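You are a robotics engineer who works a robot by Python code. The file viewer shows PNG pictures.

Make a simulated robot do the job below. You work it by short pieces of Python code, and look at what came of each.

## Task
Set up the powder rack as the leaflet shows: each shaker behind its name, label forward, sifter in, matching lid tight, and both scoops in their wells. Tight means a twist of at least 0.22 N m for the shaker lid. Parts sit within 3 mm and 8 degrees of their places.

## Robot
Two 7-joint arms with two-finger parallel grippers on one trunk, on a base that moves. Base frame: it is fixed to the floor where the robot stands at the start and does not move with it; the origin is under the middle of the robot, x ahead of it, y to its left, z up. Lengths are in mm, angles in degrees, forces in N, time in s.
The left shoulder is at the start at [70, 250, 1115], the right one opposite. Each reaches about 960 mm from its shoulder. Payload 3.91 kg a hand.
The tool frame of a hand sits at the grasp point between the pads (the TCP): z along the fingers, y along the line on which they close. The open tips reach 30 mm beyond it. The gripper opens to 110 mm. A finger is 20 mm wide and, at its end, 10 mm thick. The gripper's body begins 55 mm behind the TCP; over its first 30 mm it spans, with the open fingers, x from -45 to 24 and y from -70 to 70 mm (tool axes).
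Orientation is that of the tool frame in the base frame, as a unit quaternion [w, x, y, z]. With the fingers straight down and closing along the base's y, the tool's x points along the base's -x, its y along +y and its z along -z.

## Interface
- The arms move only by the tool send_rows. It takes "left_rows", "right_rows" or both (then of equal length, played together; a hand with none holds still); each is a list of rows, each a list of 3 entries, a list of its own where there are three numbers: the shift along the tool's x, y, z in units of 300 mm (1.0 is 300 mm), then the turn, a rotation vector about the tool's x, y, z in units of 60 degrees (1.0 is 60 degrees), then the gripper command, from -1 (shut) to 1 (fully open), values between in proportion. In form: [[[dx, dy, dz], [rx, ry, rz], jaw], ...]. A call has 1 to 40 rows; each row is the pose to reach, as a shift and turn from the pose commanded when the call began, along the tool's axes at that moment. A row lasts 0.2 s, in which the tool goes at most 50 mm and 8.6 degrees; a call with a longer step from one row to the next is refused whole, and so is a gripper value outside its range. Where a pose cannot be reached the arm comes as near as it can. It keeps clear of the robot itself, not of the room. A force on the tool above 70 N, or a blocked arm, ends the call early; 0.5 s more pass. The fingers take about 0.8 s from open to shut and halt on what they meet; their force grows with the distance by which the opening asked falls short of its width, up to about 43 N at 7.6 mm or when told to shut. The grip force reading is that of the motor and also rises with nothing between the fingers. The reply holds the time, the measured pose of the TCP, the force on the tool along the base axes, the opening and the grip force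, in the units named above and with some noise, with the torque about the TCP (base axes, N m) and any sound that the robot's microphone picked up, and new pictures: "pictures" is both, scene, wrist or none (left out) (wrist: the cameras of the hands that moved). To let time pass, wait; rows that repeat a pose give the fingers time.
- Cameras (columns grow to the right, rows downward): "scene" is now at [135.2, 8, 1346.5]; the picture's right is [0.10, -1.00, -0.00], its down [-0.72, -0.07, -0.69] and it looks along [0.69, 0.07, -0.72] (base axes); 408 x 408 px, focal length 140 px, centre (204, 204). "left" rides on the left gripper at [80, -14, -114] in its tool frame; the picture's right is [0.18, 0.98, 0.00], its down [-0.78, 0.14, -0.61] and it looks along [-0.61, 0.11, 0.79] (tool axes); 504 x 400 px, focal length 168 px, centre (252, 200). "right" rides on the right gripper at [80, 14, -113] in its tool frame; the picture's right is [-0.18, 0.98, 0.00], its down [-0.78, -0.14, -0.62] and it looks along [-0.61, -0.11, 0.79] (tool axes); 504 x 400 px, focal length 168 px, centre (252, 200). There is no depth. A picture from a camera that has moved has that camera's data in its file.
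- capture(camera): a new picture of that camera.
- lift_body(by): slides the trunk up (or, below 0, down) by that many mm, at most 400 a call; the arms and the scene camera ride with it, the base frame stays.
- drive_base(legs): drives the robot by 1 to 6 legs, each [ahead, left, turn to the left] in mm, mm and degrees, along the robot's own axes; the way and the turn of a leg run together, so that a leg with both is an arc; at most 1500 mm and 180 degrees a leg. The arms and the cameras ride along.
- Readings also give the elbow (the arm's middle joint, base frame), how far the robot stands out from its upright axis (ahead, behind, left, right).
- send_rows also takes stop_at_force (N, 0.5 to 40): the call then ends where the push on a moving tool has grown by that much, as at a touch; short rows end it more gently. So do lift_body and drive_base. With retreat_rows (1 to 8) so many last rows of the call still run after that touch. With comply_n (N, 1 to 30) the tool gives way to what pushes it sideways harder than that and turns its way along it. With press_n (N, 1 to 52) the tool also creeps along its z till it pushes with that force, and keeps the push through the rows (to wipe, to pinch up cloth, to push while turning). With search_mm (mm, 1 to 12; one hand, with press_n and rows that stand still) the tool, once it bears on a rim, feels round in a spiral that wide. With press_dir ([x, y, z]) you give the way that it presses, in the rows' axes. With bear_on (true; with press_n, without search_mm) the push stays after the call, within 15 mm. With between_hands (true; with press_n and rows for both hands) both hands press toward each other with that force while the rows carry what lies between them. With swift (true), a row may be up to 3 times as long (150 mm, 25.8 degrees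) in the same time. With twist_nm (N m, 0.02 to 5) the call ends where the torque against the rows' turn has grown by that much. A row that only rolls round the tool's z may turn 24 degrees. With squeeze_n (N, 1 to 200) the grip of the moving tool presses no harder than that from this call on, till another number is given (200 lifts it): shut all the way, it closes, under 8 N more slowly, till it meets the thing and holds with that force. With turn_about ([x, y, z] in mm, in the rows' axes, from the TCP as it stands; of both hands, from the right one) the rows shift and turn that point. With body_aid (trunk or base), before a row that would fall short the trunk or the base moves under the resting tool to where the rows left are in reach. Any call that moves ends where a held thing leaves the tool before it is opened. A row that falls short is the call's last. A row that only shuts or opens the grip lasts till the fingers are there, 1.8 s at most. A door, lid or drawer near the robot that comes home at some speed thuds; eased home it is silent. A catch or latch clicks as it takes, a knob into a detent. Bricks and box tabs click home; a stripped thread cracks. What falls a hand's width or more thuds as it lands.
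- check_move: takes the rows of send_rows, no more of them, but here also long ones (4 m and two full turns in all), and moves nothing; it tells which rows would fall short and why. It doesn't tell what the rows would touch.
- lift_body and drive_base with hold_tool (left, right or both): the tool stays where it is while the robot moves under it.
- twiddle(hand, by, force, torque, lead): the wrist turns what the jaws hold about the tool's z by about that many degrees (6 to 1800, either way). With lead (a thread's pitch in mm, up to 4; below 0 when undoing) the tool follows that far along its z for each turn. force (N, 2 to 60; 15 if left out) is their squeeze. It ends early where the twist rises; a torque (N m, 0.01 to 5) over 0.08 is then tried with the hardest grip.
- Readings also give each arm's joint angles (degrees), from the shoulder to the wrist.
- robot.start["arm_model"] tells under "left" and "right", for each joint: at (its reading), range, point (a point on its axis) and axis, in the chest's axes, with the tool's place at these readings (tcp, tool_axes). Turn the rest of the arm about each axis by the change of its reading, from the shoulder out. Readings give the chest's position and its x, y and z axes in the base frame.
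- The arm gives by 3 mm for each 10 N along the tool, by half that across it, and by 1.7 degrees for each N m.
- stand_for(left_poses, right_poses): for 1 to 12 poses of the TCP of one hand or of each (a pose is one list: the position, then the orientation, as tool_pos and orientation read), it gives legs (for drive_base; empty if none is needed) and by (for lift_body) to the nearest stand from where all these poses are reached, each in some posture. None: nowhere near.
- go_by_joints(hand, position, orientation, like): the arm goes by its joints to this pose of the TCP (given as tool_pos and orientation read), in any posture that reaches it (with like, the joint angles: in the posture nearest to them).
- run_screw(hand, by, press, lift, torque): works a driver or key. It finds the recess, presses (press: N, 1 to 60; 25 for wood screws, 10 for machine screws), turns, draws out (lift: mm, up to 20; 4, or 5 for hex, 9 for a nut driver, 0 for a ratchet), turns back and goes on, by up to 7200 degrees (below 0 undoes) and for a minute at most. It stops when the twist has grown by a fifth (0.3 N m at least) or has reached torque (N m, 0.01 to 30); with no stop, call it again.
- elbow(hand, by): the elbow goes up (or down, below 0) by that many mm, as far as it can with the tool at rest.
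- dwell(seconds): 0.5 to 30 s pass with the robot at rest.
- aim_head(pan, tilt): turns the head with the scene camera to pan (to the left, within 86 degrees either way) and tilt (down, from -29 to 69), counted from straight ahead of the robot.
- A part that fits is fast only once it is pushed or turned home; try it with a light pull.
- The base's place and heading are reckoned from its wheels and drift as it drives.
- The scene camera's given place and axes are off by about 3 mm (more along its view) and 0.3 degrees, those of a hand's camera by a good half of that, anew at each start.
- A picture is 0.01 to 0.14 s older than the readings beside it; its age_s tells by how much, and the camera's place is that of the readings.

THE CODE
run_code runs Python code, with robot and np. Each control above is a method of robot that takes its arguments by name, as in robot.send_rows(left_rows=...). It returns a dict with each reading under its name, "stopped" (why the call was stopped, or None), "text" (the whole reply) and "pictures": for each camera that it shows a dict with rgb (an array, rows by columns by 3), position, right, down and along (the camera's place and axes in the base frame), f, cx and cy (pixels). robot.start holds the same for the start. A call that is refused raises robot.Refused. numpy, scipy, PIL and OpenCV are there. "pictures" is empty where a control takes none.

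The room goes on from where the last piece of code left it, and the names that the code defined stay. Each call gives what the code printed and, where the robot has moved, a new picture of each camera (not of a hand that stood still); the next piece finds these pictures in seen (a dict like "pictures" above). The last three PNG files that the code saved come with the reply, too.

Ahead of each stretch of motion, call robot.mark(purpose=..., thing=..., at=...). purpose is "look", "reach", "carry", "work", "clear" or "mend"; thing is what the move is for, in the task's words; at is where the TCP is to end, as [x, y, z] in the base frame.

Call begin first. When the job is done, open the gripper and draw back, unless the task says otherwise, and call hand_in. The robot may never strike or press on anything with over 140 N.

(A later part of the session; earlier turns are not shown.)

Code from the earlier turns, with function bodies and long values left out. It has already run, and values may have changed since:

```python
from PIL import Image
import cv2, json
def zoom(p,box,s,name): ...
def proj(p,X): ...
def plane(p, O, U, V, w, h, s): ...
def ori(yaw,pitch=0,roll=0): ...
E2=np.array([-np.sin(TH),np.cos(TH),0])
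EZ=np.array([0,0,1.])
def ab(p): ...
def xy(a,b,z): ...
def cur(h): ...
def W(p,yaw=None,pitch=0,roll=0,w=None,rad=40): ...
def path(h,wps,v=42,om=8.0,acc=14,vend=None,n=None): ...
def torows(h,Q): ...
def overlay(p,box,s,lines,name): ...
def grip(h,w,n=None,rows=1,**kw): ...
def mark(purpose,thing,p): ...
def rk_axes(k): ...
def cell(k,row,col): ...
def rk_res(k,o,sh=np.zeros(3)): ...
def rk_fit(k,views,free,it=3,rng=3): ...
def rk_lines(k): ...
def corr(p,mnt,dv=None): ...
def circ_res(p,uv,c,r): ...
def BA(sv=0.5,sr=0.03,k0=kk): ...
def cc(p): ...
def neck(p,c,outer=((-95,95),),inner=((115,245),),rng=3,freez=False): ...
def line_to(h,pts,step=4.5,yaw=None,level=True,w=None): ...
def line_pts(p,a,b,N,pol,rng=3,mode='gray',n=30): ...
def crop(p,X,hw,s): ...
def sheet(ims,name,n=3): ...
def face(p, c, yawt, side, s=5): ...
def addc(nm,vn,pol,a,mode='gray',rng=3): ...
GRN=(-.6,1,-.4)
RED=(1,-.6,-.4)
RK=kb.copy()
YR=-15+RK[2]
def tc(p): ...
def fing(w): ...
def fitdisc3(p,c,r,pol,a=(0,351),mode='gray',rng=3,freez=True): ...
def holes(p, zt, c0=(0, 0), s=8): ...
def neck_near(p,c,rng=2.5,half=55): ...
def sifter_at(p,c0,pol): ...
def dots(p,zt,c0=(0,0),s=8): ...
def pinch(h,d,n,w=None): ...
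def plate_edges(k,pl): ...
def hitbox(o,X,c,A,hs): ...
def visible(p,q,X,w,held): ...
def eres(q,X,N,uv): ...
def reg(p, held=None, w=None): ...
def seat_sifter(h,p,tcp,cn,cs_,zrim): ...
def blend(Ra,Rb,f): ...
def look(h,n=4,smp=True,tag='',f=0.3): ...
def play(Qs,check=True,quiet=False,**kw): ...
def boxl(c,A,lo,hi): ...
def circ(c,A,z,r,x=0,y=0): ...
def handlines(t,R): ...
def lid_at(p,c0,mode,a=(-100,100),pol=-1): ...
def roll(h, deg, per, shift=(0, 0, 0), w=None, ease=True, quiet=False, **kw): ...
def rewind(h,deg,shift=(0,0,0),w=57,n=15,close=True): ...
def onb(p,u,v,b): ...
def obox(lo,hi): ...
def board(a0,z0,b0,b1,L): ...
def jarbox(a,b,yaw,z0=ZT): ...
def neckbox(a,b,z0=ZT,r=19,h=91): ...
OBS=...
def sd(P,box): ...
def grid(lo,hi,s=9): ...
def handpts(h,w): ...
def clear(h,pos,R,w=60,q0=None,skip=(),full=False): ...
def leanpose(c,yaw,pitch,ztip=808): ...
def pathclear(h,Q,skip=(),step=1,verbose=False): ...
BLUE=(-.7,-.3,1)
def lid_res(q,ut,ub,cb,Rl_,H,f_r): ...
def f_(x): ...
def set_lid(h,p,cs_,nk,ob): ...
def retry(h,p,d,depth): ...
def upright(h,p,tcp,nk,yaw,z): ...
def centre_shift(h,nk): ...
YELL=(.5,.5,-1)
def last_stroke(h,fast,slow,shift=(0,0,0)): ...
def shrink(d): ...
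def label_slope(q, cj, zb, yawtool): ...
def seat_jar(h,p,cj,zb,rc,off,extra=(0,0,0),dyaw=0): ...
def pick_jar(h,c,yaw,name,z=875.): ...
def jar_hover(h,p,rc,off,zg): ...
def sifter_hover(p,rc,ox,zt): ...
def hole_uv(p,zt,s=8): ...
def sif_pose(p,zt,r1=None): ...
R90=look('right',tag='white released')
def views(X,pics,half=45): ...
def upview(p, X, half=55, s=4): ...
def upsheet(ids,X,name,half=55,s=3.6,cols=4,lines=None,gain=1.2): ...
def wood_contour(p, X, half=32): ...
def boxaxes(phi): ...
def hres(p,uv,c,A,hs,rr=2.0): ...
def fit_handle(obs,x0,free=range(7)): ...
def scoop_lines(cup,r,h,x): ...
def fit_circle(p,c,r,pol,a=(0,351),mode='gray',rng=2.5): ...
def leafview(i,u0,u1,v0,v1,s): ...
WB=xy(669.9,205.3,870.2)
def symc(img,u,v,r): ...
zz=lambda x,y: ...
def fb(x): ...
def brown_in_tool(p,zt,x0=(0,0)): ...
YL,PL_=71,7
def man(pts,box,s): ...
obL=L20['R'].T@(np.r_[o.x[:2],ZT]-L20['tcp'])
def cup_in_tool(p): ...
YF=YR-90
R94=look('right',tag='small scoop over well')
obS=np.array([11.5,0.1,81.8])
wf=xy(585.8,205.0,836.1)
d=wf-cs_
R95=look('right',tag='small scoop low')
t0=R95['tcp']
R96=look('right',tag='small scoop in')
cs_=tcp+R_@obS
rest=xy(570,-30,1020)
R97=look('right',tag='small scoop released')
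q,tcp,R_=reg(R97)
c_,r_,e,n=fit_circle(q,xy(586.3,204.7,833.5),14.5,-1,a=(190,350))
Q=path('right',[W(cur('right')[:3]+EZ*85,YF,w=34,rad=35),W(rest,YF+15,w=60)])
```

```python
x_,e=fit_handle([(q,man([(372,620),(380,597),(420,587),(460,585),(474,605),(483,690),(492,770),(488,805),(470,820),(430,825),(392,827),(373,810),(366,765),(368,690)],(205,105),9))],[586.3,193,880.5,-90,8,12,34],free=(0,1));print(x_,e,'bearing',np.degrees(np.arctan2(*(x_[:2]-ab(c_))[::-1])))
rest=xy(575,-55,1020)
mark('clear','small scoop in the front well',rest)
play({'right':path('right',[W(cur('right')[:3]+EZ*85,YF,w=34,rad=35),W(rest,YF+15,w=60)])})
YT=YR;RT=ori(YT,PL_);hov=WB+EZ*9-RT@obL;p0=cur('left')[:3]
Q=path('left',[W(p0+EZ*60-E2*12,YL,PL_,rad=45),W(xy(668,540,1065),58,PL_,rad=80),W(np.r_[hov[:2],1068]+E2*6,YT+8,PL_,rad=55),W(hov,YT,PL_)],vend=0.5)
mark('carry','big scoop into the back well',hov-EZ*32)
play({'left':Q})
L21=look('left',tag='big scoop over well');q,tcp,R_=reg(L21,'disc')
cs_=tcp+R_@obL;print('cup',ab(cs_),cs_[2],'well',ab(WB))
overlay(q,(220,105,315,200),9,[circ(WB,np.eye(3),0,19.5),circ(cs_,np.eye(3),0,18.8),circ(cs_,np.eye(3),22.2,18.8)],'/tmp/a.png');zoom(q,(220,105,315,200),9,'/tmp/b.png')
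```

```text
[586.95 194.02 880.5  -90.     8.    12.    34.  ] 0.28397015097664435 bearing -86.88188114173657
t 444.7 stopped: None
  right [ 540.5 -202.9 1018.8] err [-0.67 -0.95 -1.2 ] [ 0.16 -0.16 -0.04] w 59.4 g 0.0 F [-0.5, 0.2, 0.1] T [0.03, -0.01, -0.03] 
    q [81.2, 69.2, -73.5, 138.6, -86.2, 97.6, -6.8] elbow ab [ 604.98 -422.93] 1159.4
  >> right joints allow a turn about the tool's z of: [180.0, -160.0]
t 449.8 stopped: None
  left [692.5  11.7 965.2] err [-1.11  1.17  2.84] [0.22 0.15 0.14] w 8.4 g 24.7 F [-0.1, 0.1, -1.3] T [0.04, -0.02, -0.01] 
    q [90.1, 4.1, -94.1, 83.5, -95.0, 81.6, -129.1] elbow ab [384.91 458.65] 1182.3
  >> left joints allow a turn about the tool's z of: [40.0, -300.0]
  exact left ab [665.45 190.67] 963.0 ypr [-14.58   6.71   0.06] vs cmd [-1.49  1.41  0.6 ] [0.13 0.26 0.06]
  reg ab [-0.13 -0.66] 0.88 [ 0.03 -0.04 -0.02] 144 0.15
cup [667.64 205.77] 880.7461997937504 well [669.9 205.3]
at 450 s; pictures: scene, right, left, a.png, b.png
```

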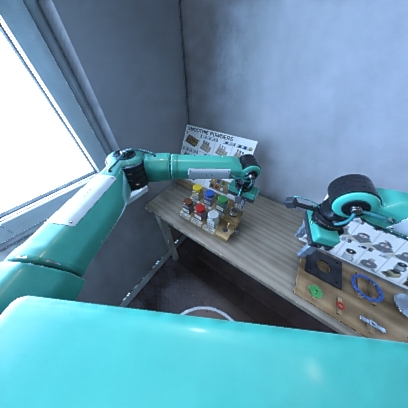

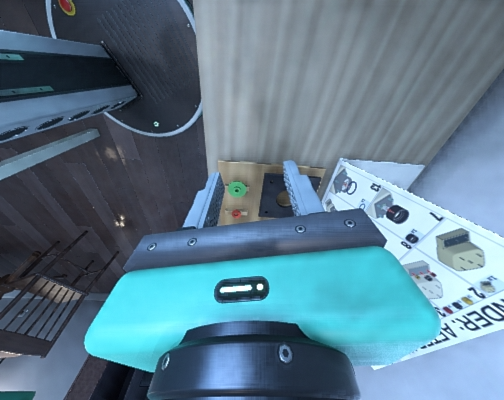

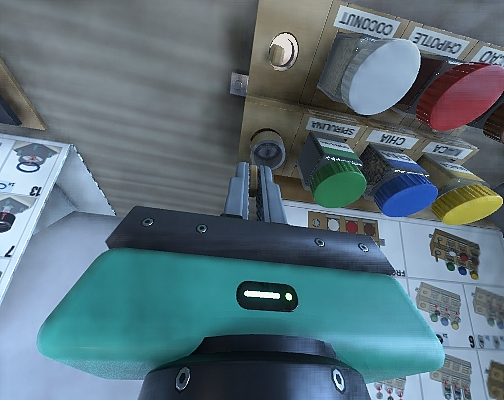

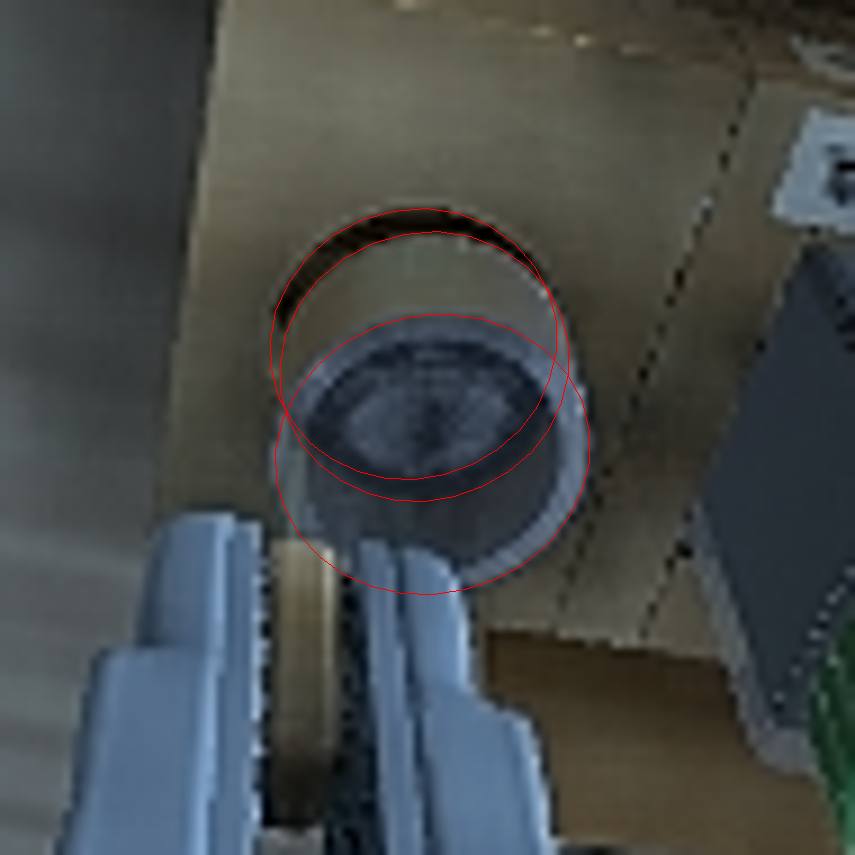

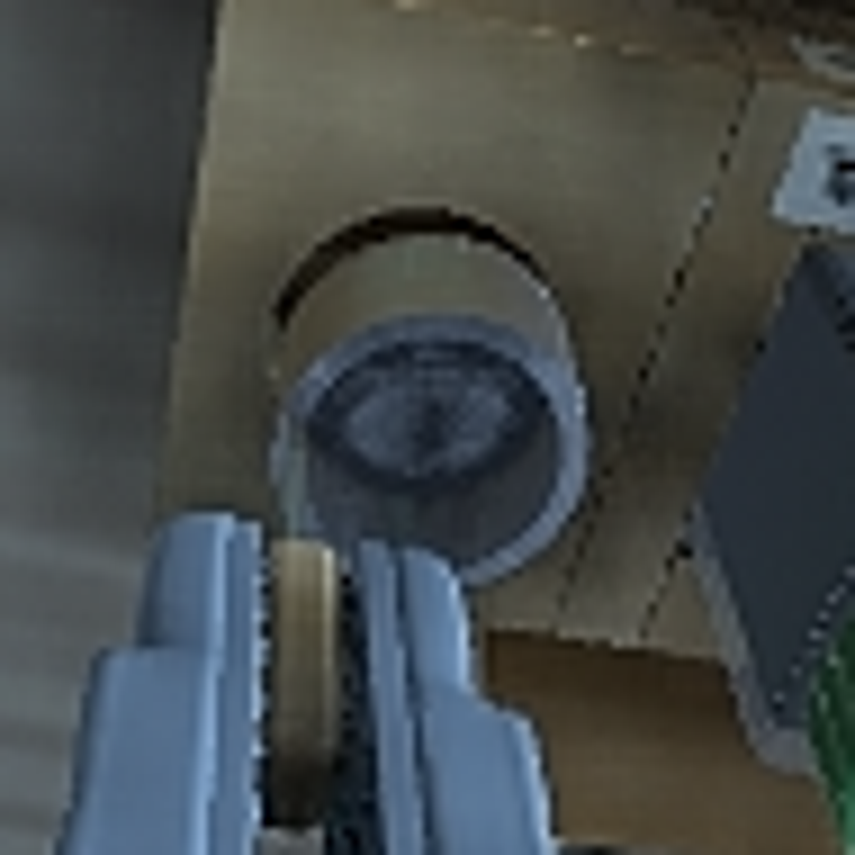

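```python
d=WB-cs_;d[2]=0
play({'left':line_to('left',[L21['tcp']+d*0.9-EZ*6.5],step=3.5,level=False)})
L22=look('left',tag='big scoop low');q,tcp,R_=reg(L22,'disc');cs_=tcp+R_@obL;print('cup',ab(cs_),cs_[2],'well',ab(WB))
overlay(q,(220,105,315,200),9,[circ(WB,np.eye(3),0,19.5),circ(cs_,np.eye(3),0,18.8),circ(cs_,np.eye(3),22.2,18.8)],'/tmp/a.png');zoom(q,(220,105,315,200),9,'/tmp/b.png')
```

```text
t 450.6 stopped: None
  left [693.2  11.5 956.3] err [-0.77  0.49 -0.15] [0.18 0.07 0.12] w 8.4 g 24.6 F [-0.1, 0.0, -0.4] T [-0.02, -0.01, -0.01] 
    q [89.5, 3.9, -94.5, 82.8, -95.4, 81.0, -129.5] elbow ab [385.6  456.45] 1177.6
  >> left joints allow a turn about the tool's z of: [40.0, -320.0]
  exact left ab [667.88 190.55] 956.9 ypr [-14.57   6.78  -0.01] vs cmd [0.47 0.19 0.46] [0.   0.14 0.05]
  reg ab [-0.11 -0.02] -0.01 [ 0.01 -0.   -0.05] 133 0.13
cup [670.12 206.07] 873.7362008182672 well [669.9 205.3]
at 451 s; pictures: scene, left, a.png, b.png
```

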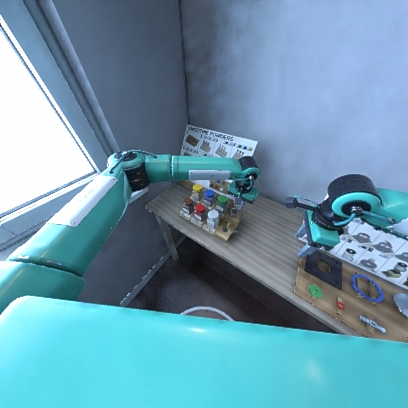

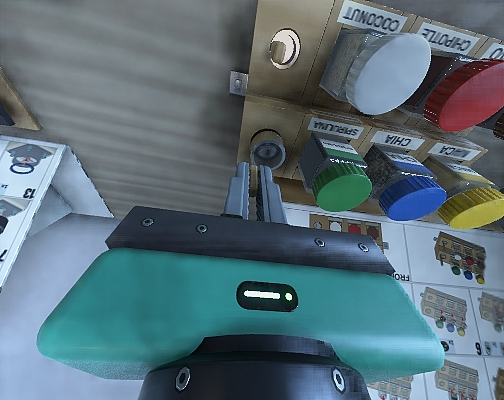

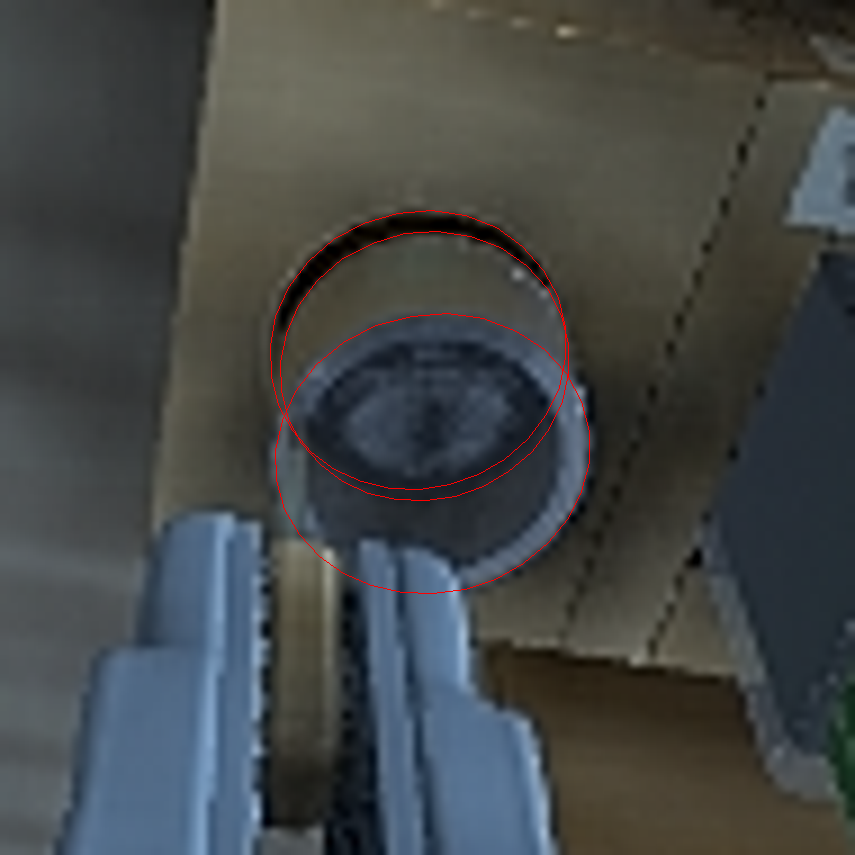

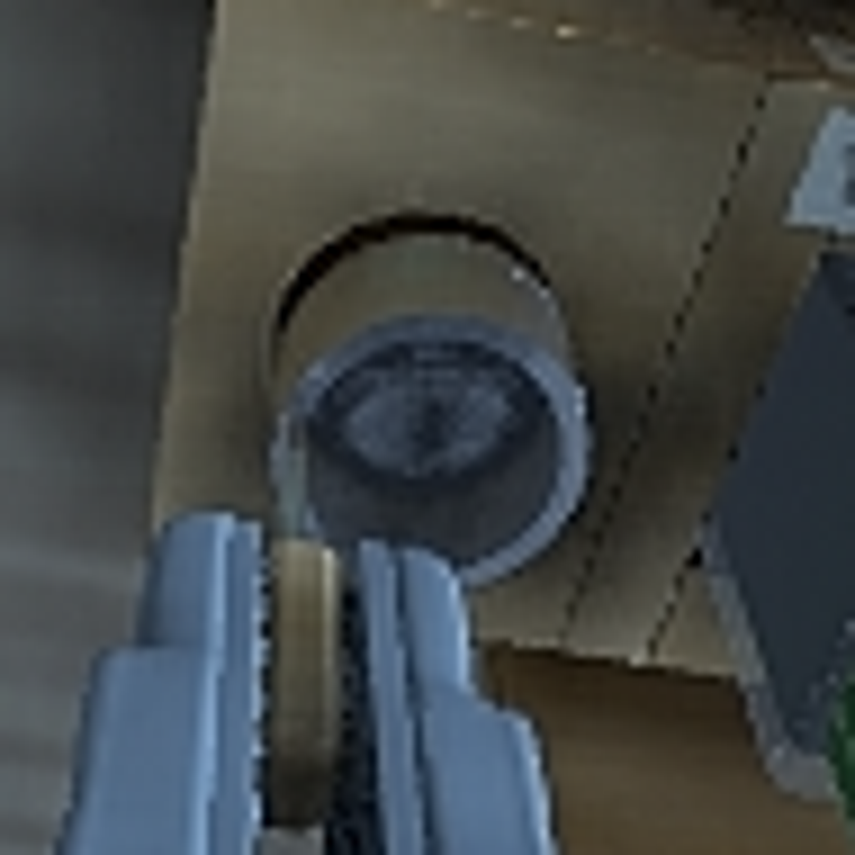

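```python
t0=L22['tcp']+xy(-0.1,-0.45,0)
r=play({'left':line_to('left',[t0-EZ*0.8,t0-EZ*7,t0-EZ*38],step=3.6,level=False)},stop_at_force=4)
L23=look('left',tag='big scoop in');q,tcp,R_=reg(L23,'disc');cs_=tcp+R_@obL;print('cup',ab(cs_),cs_[2],'depth',870.2-cs_[2])
zoom(q,(220,105,315,200),9,'/tmp/b.png')
```

```text
t 453.1 stopped: stopped in row 10 (left hand): the force on the tool changed by as much as was asked; the commanded pose now lies on the row's line, as far along as the tool got
  left [693.6   9.9 932. ] err [0. 0. 0.] [0.18 0.03 0.11] w 8.4 g 25.4 F [-1.0, 0.6, 0.3] T [0.01, 0.03, 0.0] 
    q [87.7, 3.6, -96.0, 82.2, -97.0, 79.3, -129.3] elbow ab [387.89 452.93] 1162.1
  >> left joints allow a turn about the tool's z of: [40.0, -320.0]
  >> stopped in row 10 (left hand): the force on the tool changed by as much as was asked; the commanded pose now lies on the row's line, as far along as the tool got
  exact left ab [669.14 189.7 ] 930.1 ypr [-14.64   6.77   0.18] vs cmd [ 1.83  0.15 -1.88] [ 0.2   0.06 -0.02]
  reg ab [-1.13 -0.29] 0.48 [-0.01  0.04  0.08] 112 0.14
cup [670.16 205.33] 847.4168349389237 depth 22.783165061076375
at 453 s; pictures: scene, left, b.png
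```

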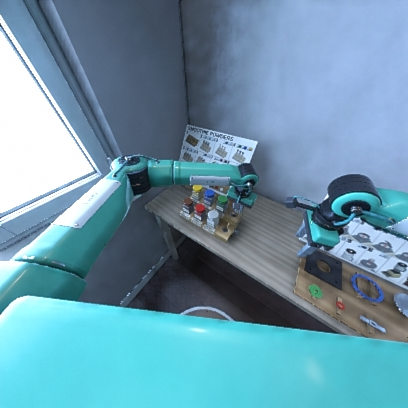

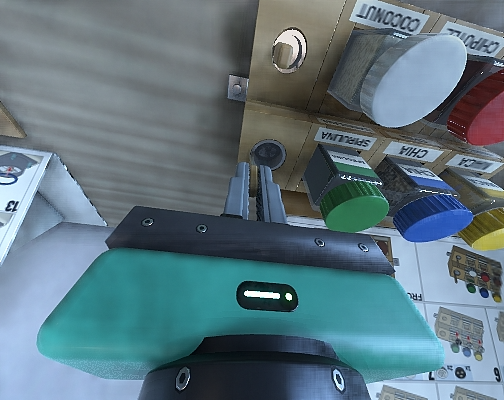

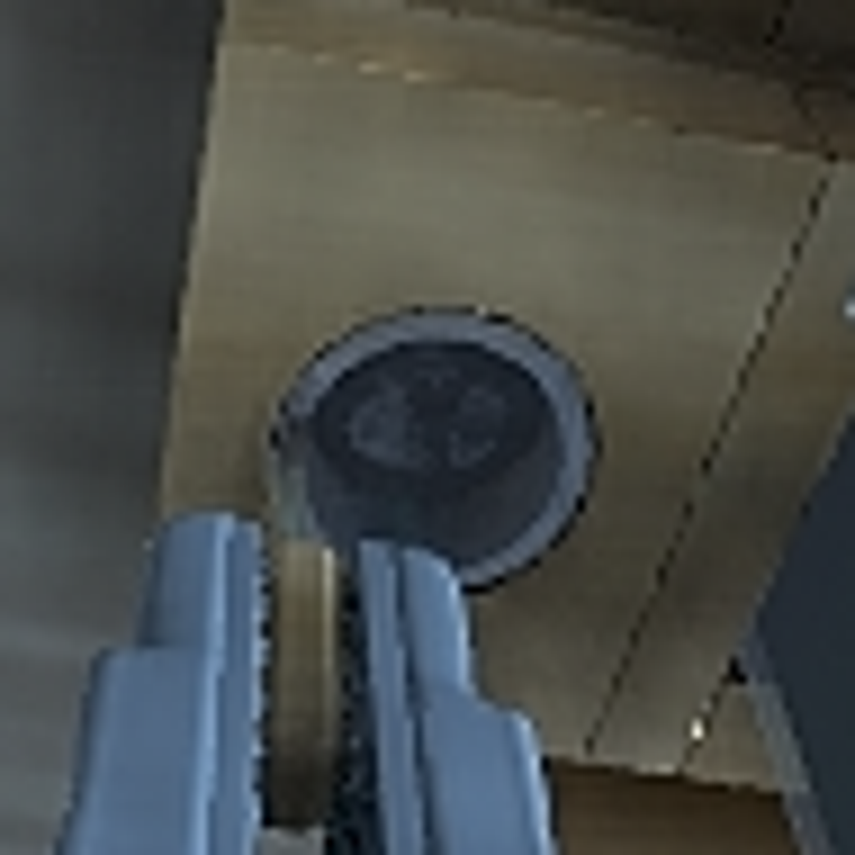

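```python
rest=xy(490,340,1070)
mark('clear','big scoop in the back well',rest)
grip('left',32)
L24=look('left',tag='big scoop released');q,tcp,R_=reg(L24)
zoom(q,(215,115,315,215),9,'/tmp/b.png')
p0=cur('left')[:3]
Q=path('left',[W(p0-RT[:,2]*90,YT,PL_,w=32,rad=45),W(rest,YT,PL_,w=70)])
print(pathclear('left',Q,skip=('scoopL',),verbose=True));print(robot.check_move(left_rows=torows('left',Q))['text'])
```

```text
t 453.7 stopped: None
  left [696.1   9.1 929.8] err [ 0.67 -0.95 -0.32] [0.12 0.01 0.11] w 32.3 g 0.0 F [0.3, 0.3, -0.5] T [-0.02, 0.02, 0.04] 
    q [87.6, 3.5, -96.0, 82.0, -97.0, 79.3, -129.5] elbow ab [387.89 452.93] 1162.1
  >> left joints allow a turn about the tool's z of: [40.0, -320.0]
  exact left ab [669.09 190.12] 931.2 ypr [-14.54   6.73   0.18] vs cmd [0.07 0.42 1.08] [0.14 0.08 0.09]
  reg ab [-0.33 -0.09] -0.57 [-0.04  0.04 -0.03] 132 0.15
0 [(33.0, 'fing', 'jar02'), (37.0, 'fing', 'rackb')] 0 -130.0 [388. 453.] 1166.0
1 [(33.0, 'fing', 'jar02'), (58.0, 'fing', 'rackb')] 0 -130.0 [387. 456.] 1177.0
2 [(36.0, 'fing', 'jar02'), (75.0, 'fing', 'jar12')] 0 -129.0 [383. 461.] 1196.0
3 [(51.0, 'fing', 'jar02'), (86.0, 'fing', 'jar12')] 0 -128.0 [367. 484.] 1212.0
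4 [(66.0, 'fing', 'jar02'), (89.0, 'fing', 'jar01')] 0 -127.0 [342. 514.] 1218.0
5 [(89.0, 'fing', 'jar02'), (93.0, 'fing', 'jar01')] 0 -127.0 [314. 543.] 1223.0
6 [(72.0, 'elbow', 'lwall'), (100.0, 'fore', 'lwall')] 0 -127.0 [283. 569.] 1226.0
7 [(53.0, 'elbow', 'lwall'), (81.0, 'fore', 'lwall')] 0 -128.0 [255. 588.] 1229.0
8 [(41.0, 'elbow', 'lwall'), (69.0, 'fore', 'lwall')] 0 -129.0 [233. 600.] 1230.0
9 [(34.0, 'elbow', 'lwall'), (62.0, 'fore', 'lwall')] 0 -130.0 [220. 607.] 1231.0
10 [(31.0, 'elbow', 'lwall'), (59.0, 'fore', 'lwall')] 0 -130.0 [215. 610.] 1231.0
([((31.0, 'elbow', 'lwall'), 10), ((33.0, 'fing', 'jar02'), 0), ((33.0, 'fing', 'jar02'), 1)], array([  98.,   38.,  -87.,  116.,  -86.,   89., -130.]))
every row is in reach
at 454 s; pictures: scene, left, b.png
```

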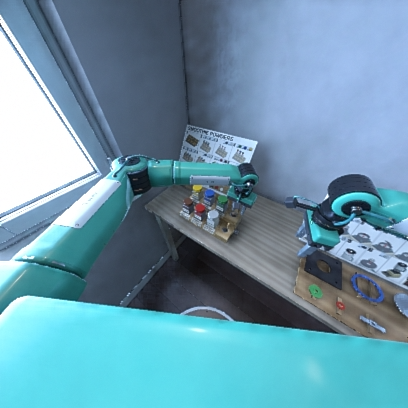

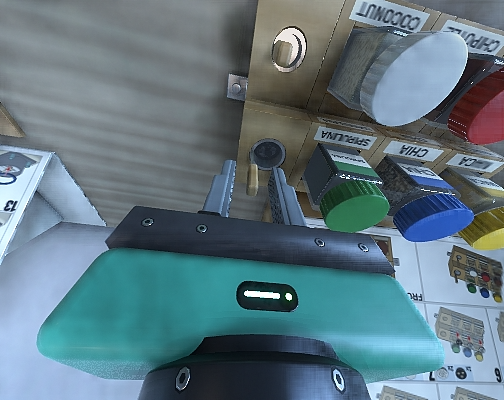

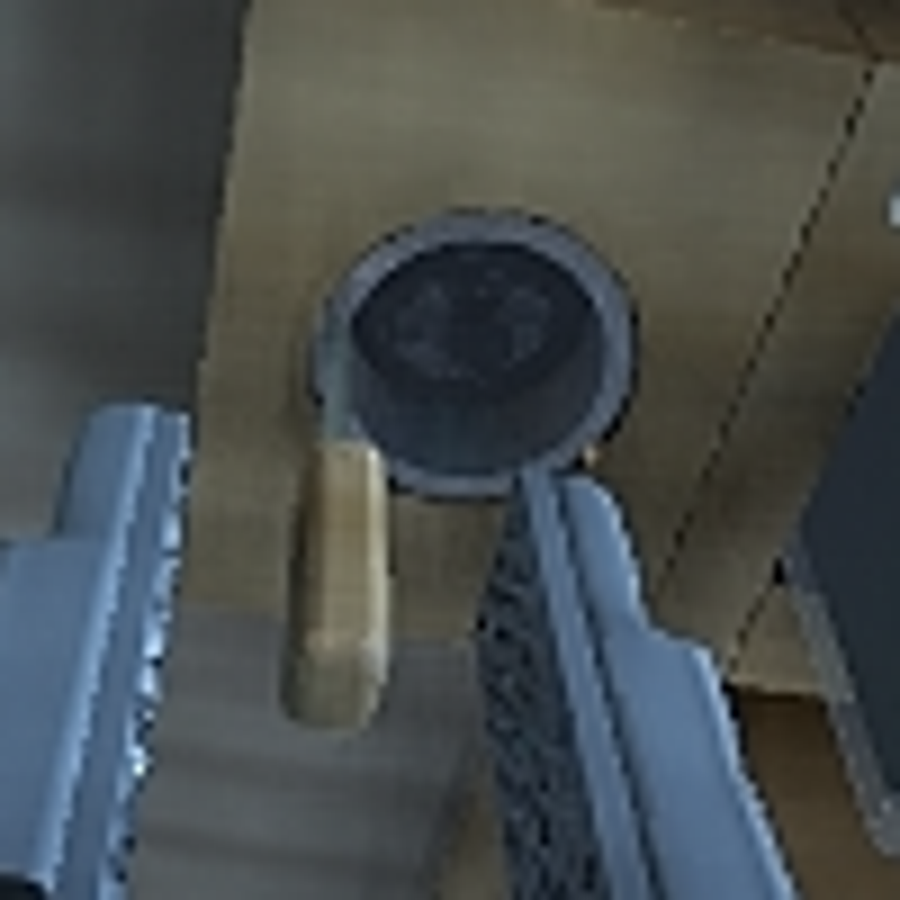

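```python
x_,e=fit_handle([(q,man([(322,445),(350,440),(378,448),(388,480),(389,560),(390,640),(384,690),(370,722),(335,731),(297,724),(281,700),(288,620),(297,530),(304,470)],(215,115),9))],[670,189.3,914.5,-90,8.4,12,34],free=(0,1));print(x_,e,'bearing',np.degrees(np.arctan2(*(x_[:2]-[670.1,205.3])[::-1])))
assert abs(np.degrees(np.arctan2(*(x_[:2]-[670.1,205.3])[::-1]))+90)<7
rest=xy(490,320,1070);mark('clear','big scoop in the back well',rest)
play({'left':path('left',[W(p0-RT[:,2]*90,YT,PL_,w=32,rad=45),W(rest,YT,PL_,w=70)])})
L25=look('left',n=6,tag='final');q,tcp,R_=reg(L25)
Image.fromarray(np.rot90(L25['rgb'],2)).crop((150,130,370,290)).resize((1320,960),Image.BICUBIC).save('/tmp/a.png')
S9=robot.capture(camera='scene')['pictures']['scene'];zoom(S9,(130,110,330,260),6,'/tmp/b.png')
```

```text
[670.42 189.42 914.5  -90.     8.4   12.    34.  ] 0.21220403484059747 bearing -88.83109595604405
t 456.3 stopped: None
  left [ 556.2  181.9 1068.5] err [ 0.07 -0.37 -1.5 ] [-0.03 -0.05 -0.09] w 69.1 g 0.0 F [-0.3, 0.5, 0.5] T [0.04, -0.01, -0.03] 
    q [97.9, 35.1, -86.5, 117.8, -86.5, 89.8, -126.0] elbow ab [222.61 605.34] 1233.7
  >> left joints allow a turn about the tool's z of: [40.0, -300.0]
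  exact left ab [488.72 319.81] 1069.2 ypr [-14.79   7.12   0.05] vs cmd [-1.29  0.15 -0.82] [ 0.02 -0.13 -0.14]
  reg ab [-0.1  -0.09] -0.7 [-0.01  0.03  0.02] 116 0.17
at 456 s; pictures: scene, left, a.png, b.png
```

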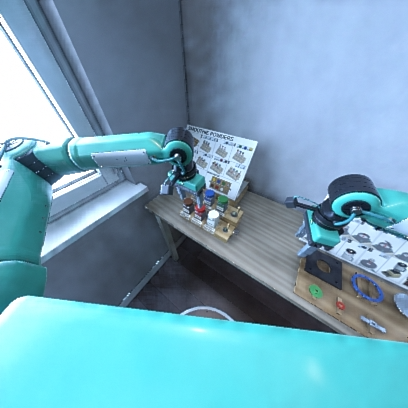

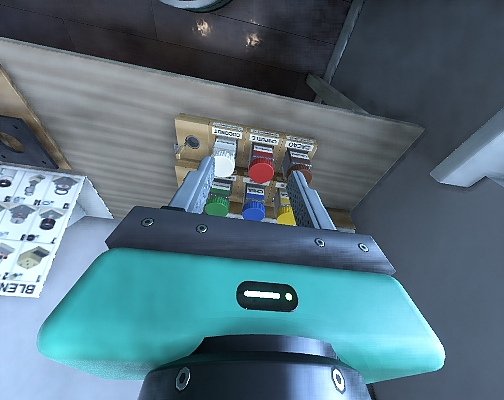

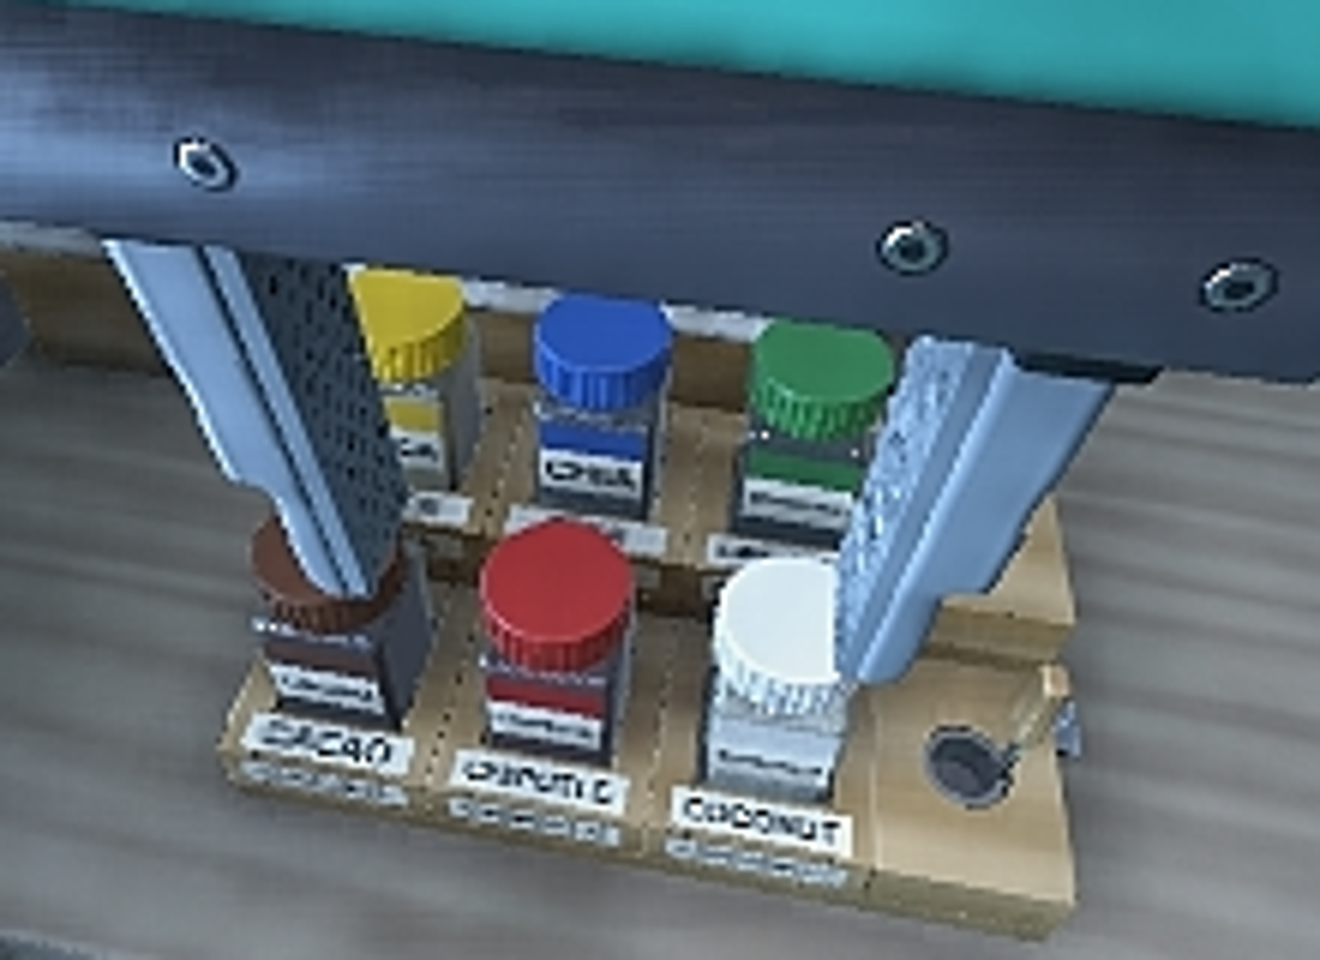

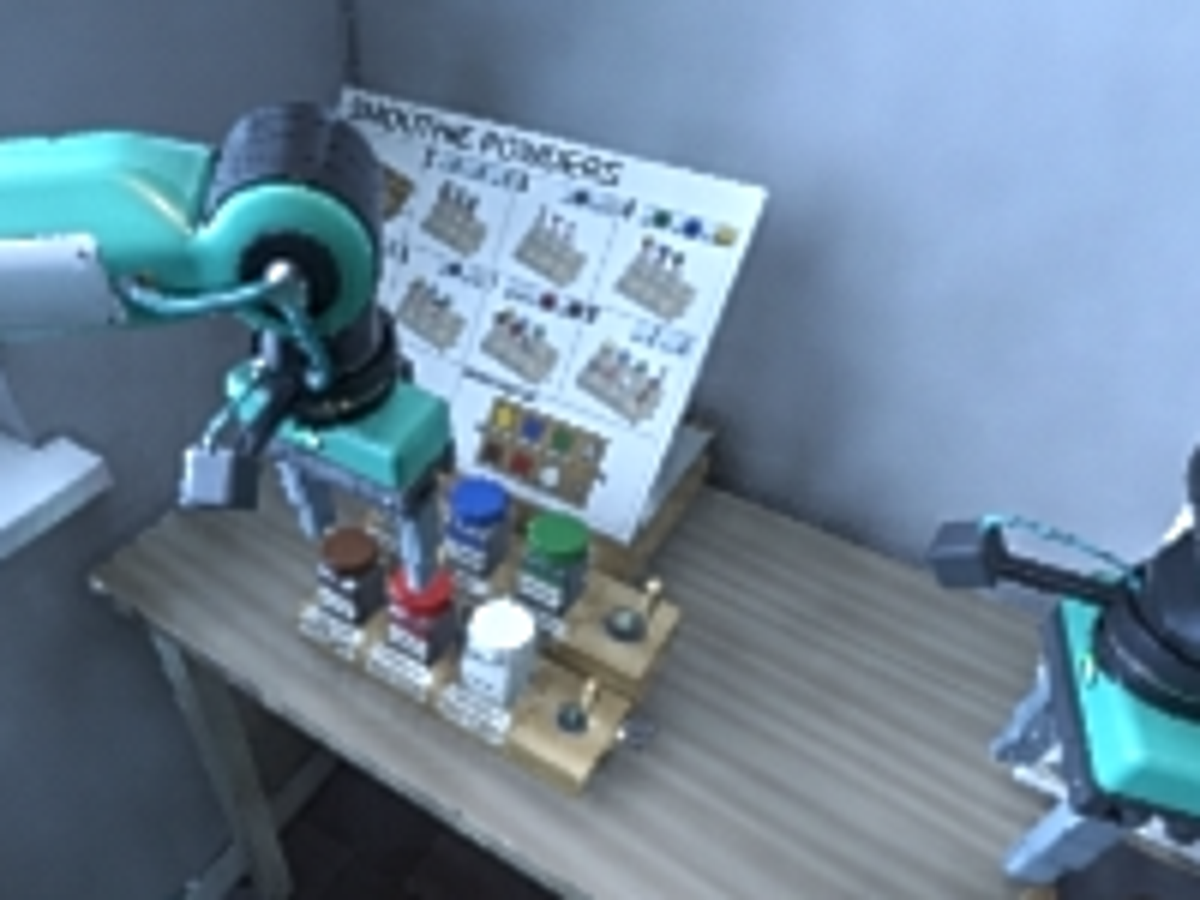

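```python
f_,l_=rk_axes(RK);A=np.array([f_,l_,EZ]).T
def jarlines(rc):
    c=cell(RK,*rc);L=[]
    for h_ in (3,53): L.append([c+A@[sx*23,sy*23,h_] for sx,sy in((1,-1),(-1,-1),(-1,1),(1,1))])
    L.append(circ(c,np.eye(3),72.5,23.8));return L
L=sum((jarlines((r_,c_)) for r_ in(0,1) for c_ in range(3)),[])
q21=reg(L21,'disc')[0]
overlay(q21,(290,0,504,235),5,L,'/tmp/a.png');overlay(q,(170,110,340,230),7,L,'/tmp/b.png')
q90=reg(R90)[0];overlay(q90,(215,30,504,235),5,L,'/tmp/c.png')
for rc,md,P_ in (((0,0),YELL,q21),((0,1),BLUE,q21),((0,2),GRN,q21),((1,1),RED,q),((1,2),'gray',q21)):
    c0=cell(RK,*rc)+EZ*72.5
    c_,e=fitdisc3(P_,c0,23.8,-1,a=(-80,80),mode=md,freez=False);print(rc,(ab(c_)-ab(c0)).round(1),round(e,2))
# label bottom edges: bearing of each jar's front
for rc in [(r_,c_) for r_ in(0,1) for c_ in range(3)]:
    out=[]
    for P_ in (q21,q90,q):
        c0=cell(RK,*rc);best=None
        X=c0-f_*23+np.linspace(-15,15,21)[:,None]*l_+EZ*33
        uv=proj(P_,X)
        if uv.min()<3 or uv[:,0].max()>500: continue
        im=plane(P_,c0-f_*23+l_*16+EZ*48,-l_,-EZ,32,42,4).astype(float).mean(2)
        sc=[]
        for sl in np.arange(-.3,.301,.01):
            M=np.float32([[1,0,0],[sl,1,-sl*64]]);w_=cv2.warpAffine(im,M,(128,168),borderMode=cv2.BORDER_REPLICATE);sc.append((np.sum(np.diff(w_[20:-20].mean(1))**2),sl))
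        sl=max(sc)[1];d=c0-f_*23+EZ*27-P_['position'];out.append(round(float(np.degrees(np.arctan(sl*abs(d@f_)/abs(d[2])))),1))
    print(rc,out)
```

```text
reg ab [-0.13 -0.66] 0.88 [ 0.03 -0.04 -0.02] 144 0.15
  reg ab [ 0.74 -0.17] -0.82 [ 0.03 -0.   -0.05] 119 0.08
(0, 0) [-0.3 -0.5] 0.2
(0, 1) [-0.2 -0. ] 0.23
(0, 2) [-0.3 -0.3] 0.19
(1, 1) [-0.5 -0.6] 0.09
(1, 2) [ 0.2 -0.2] 0.1
(0, 0) [-0.5, 0.0, 0.0]
(0, 1) [0.5, 0.0, 1.0]
(0, 2) [-1.7, -2.7, -2.1]
(1, 0) [0.0, 0.0]
(1, 1) [1.2, -0.3, -0.6]
(1, 2) [1.2, -1.3, 0.0]
at 456 s; pictures: a.png, b.png, c.png
```

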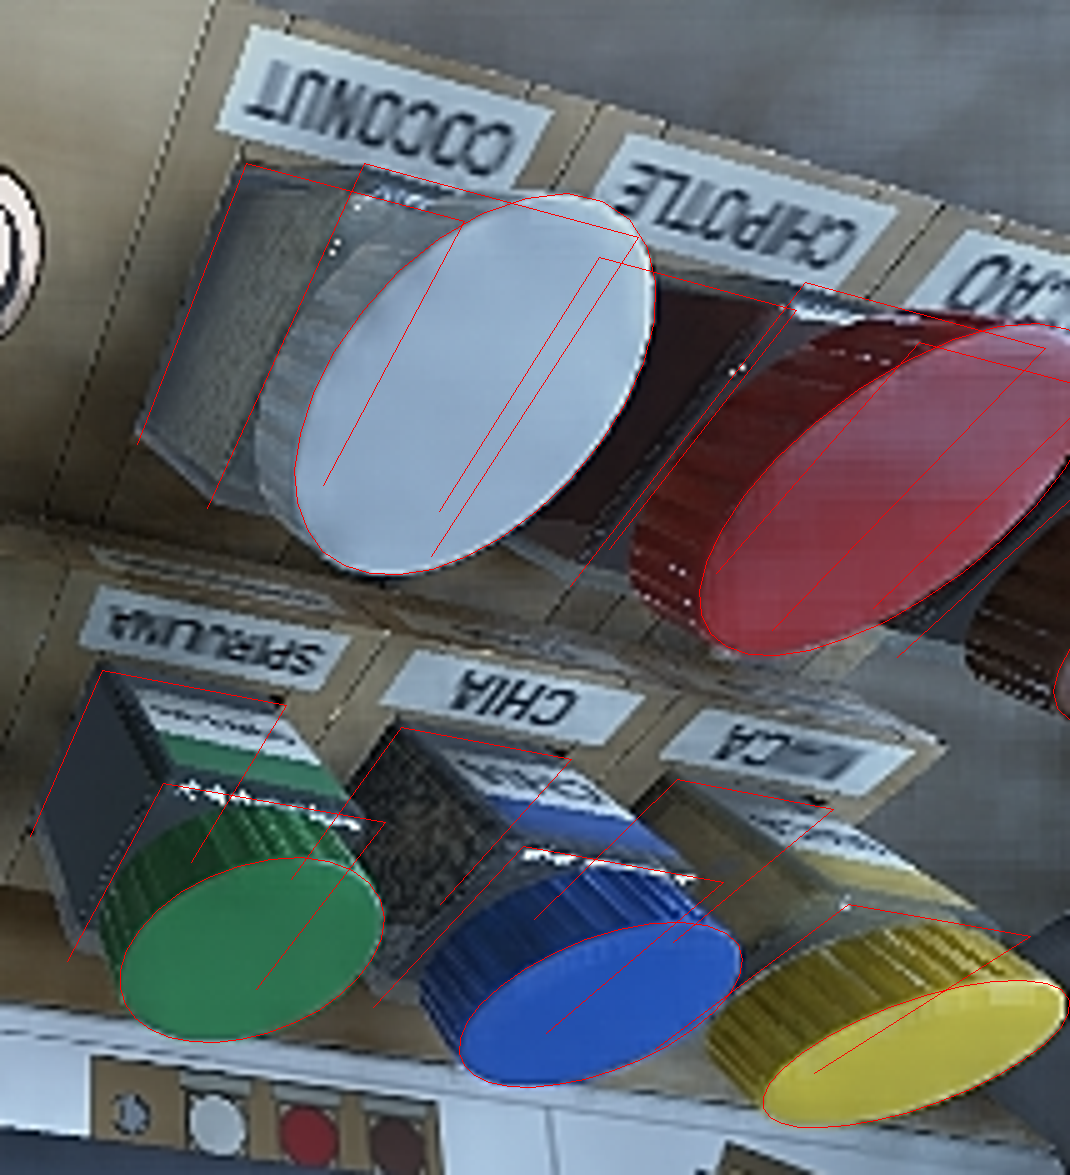

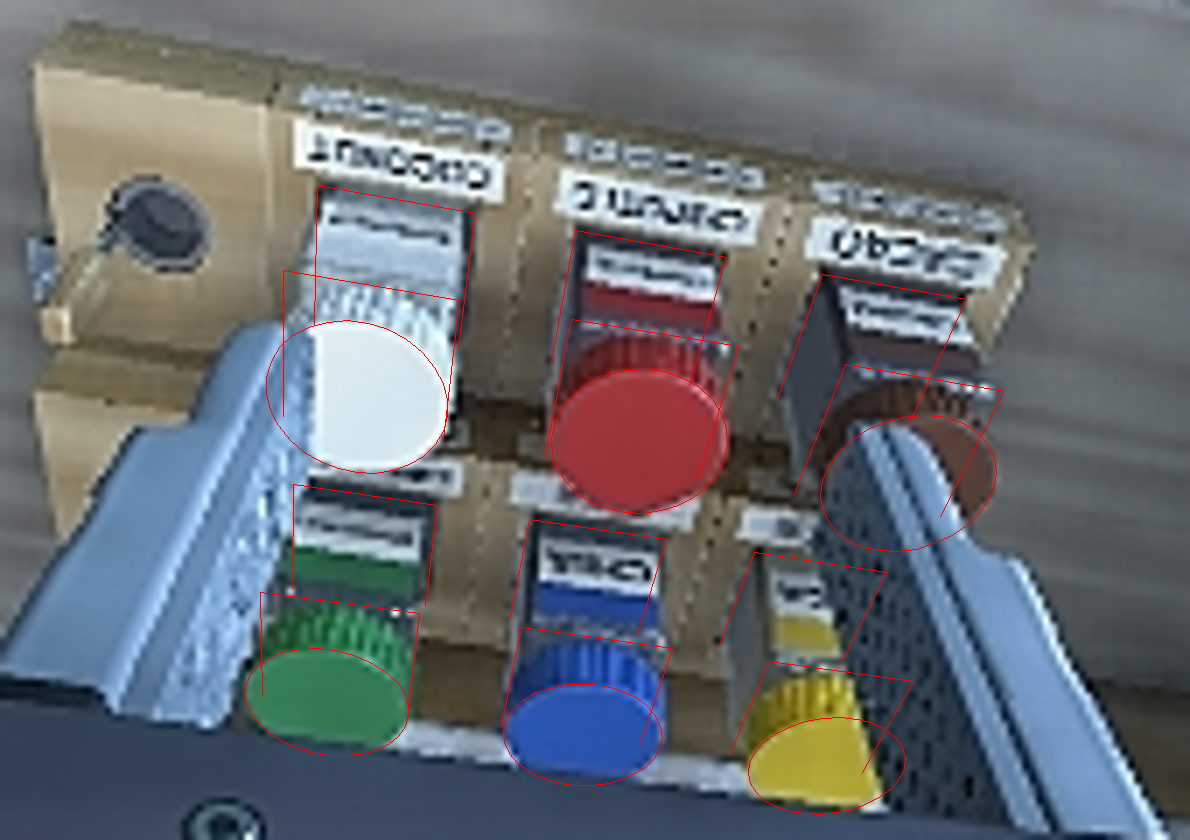

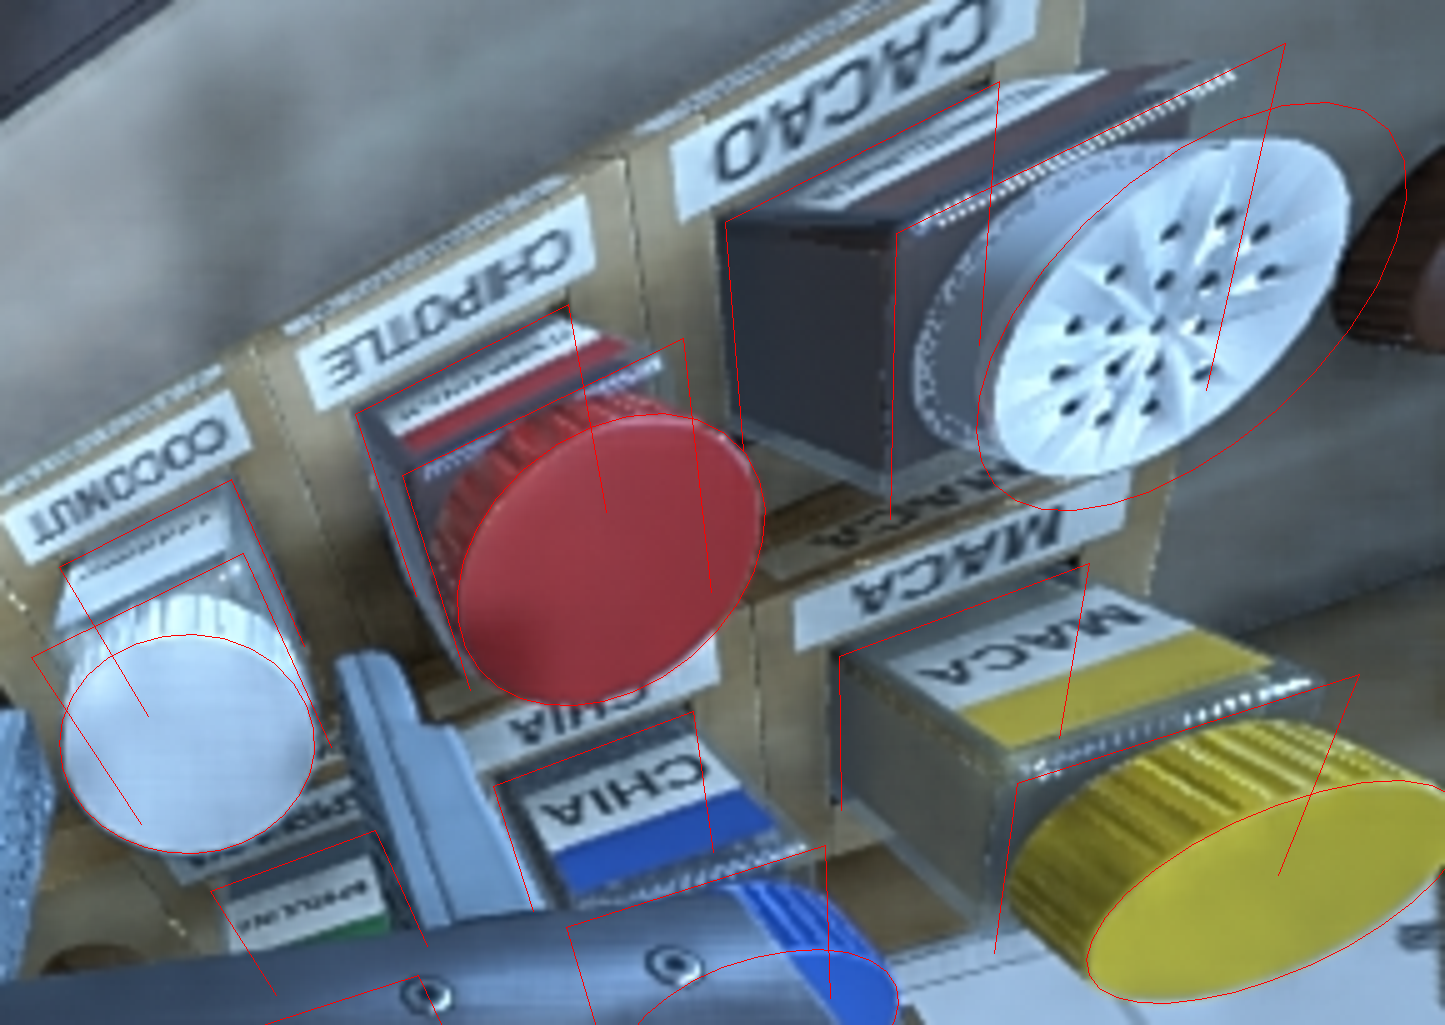

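Request:
hand_in()

```text
Handed in.
```

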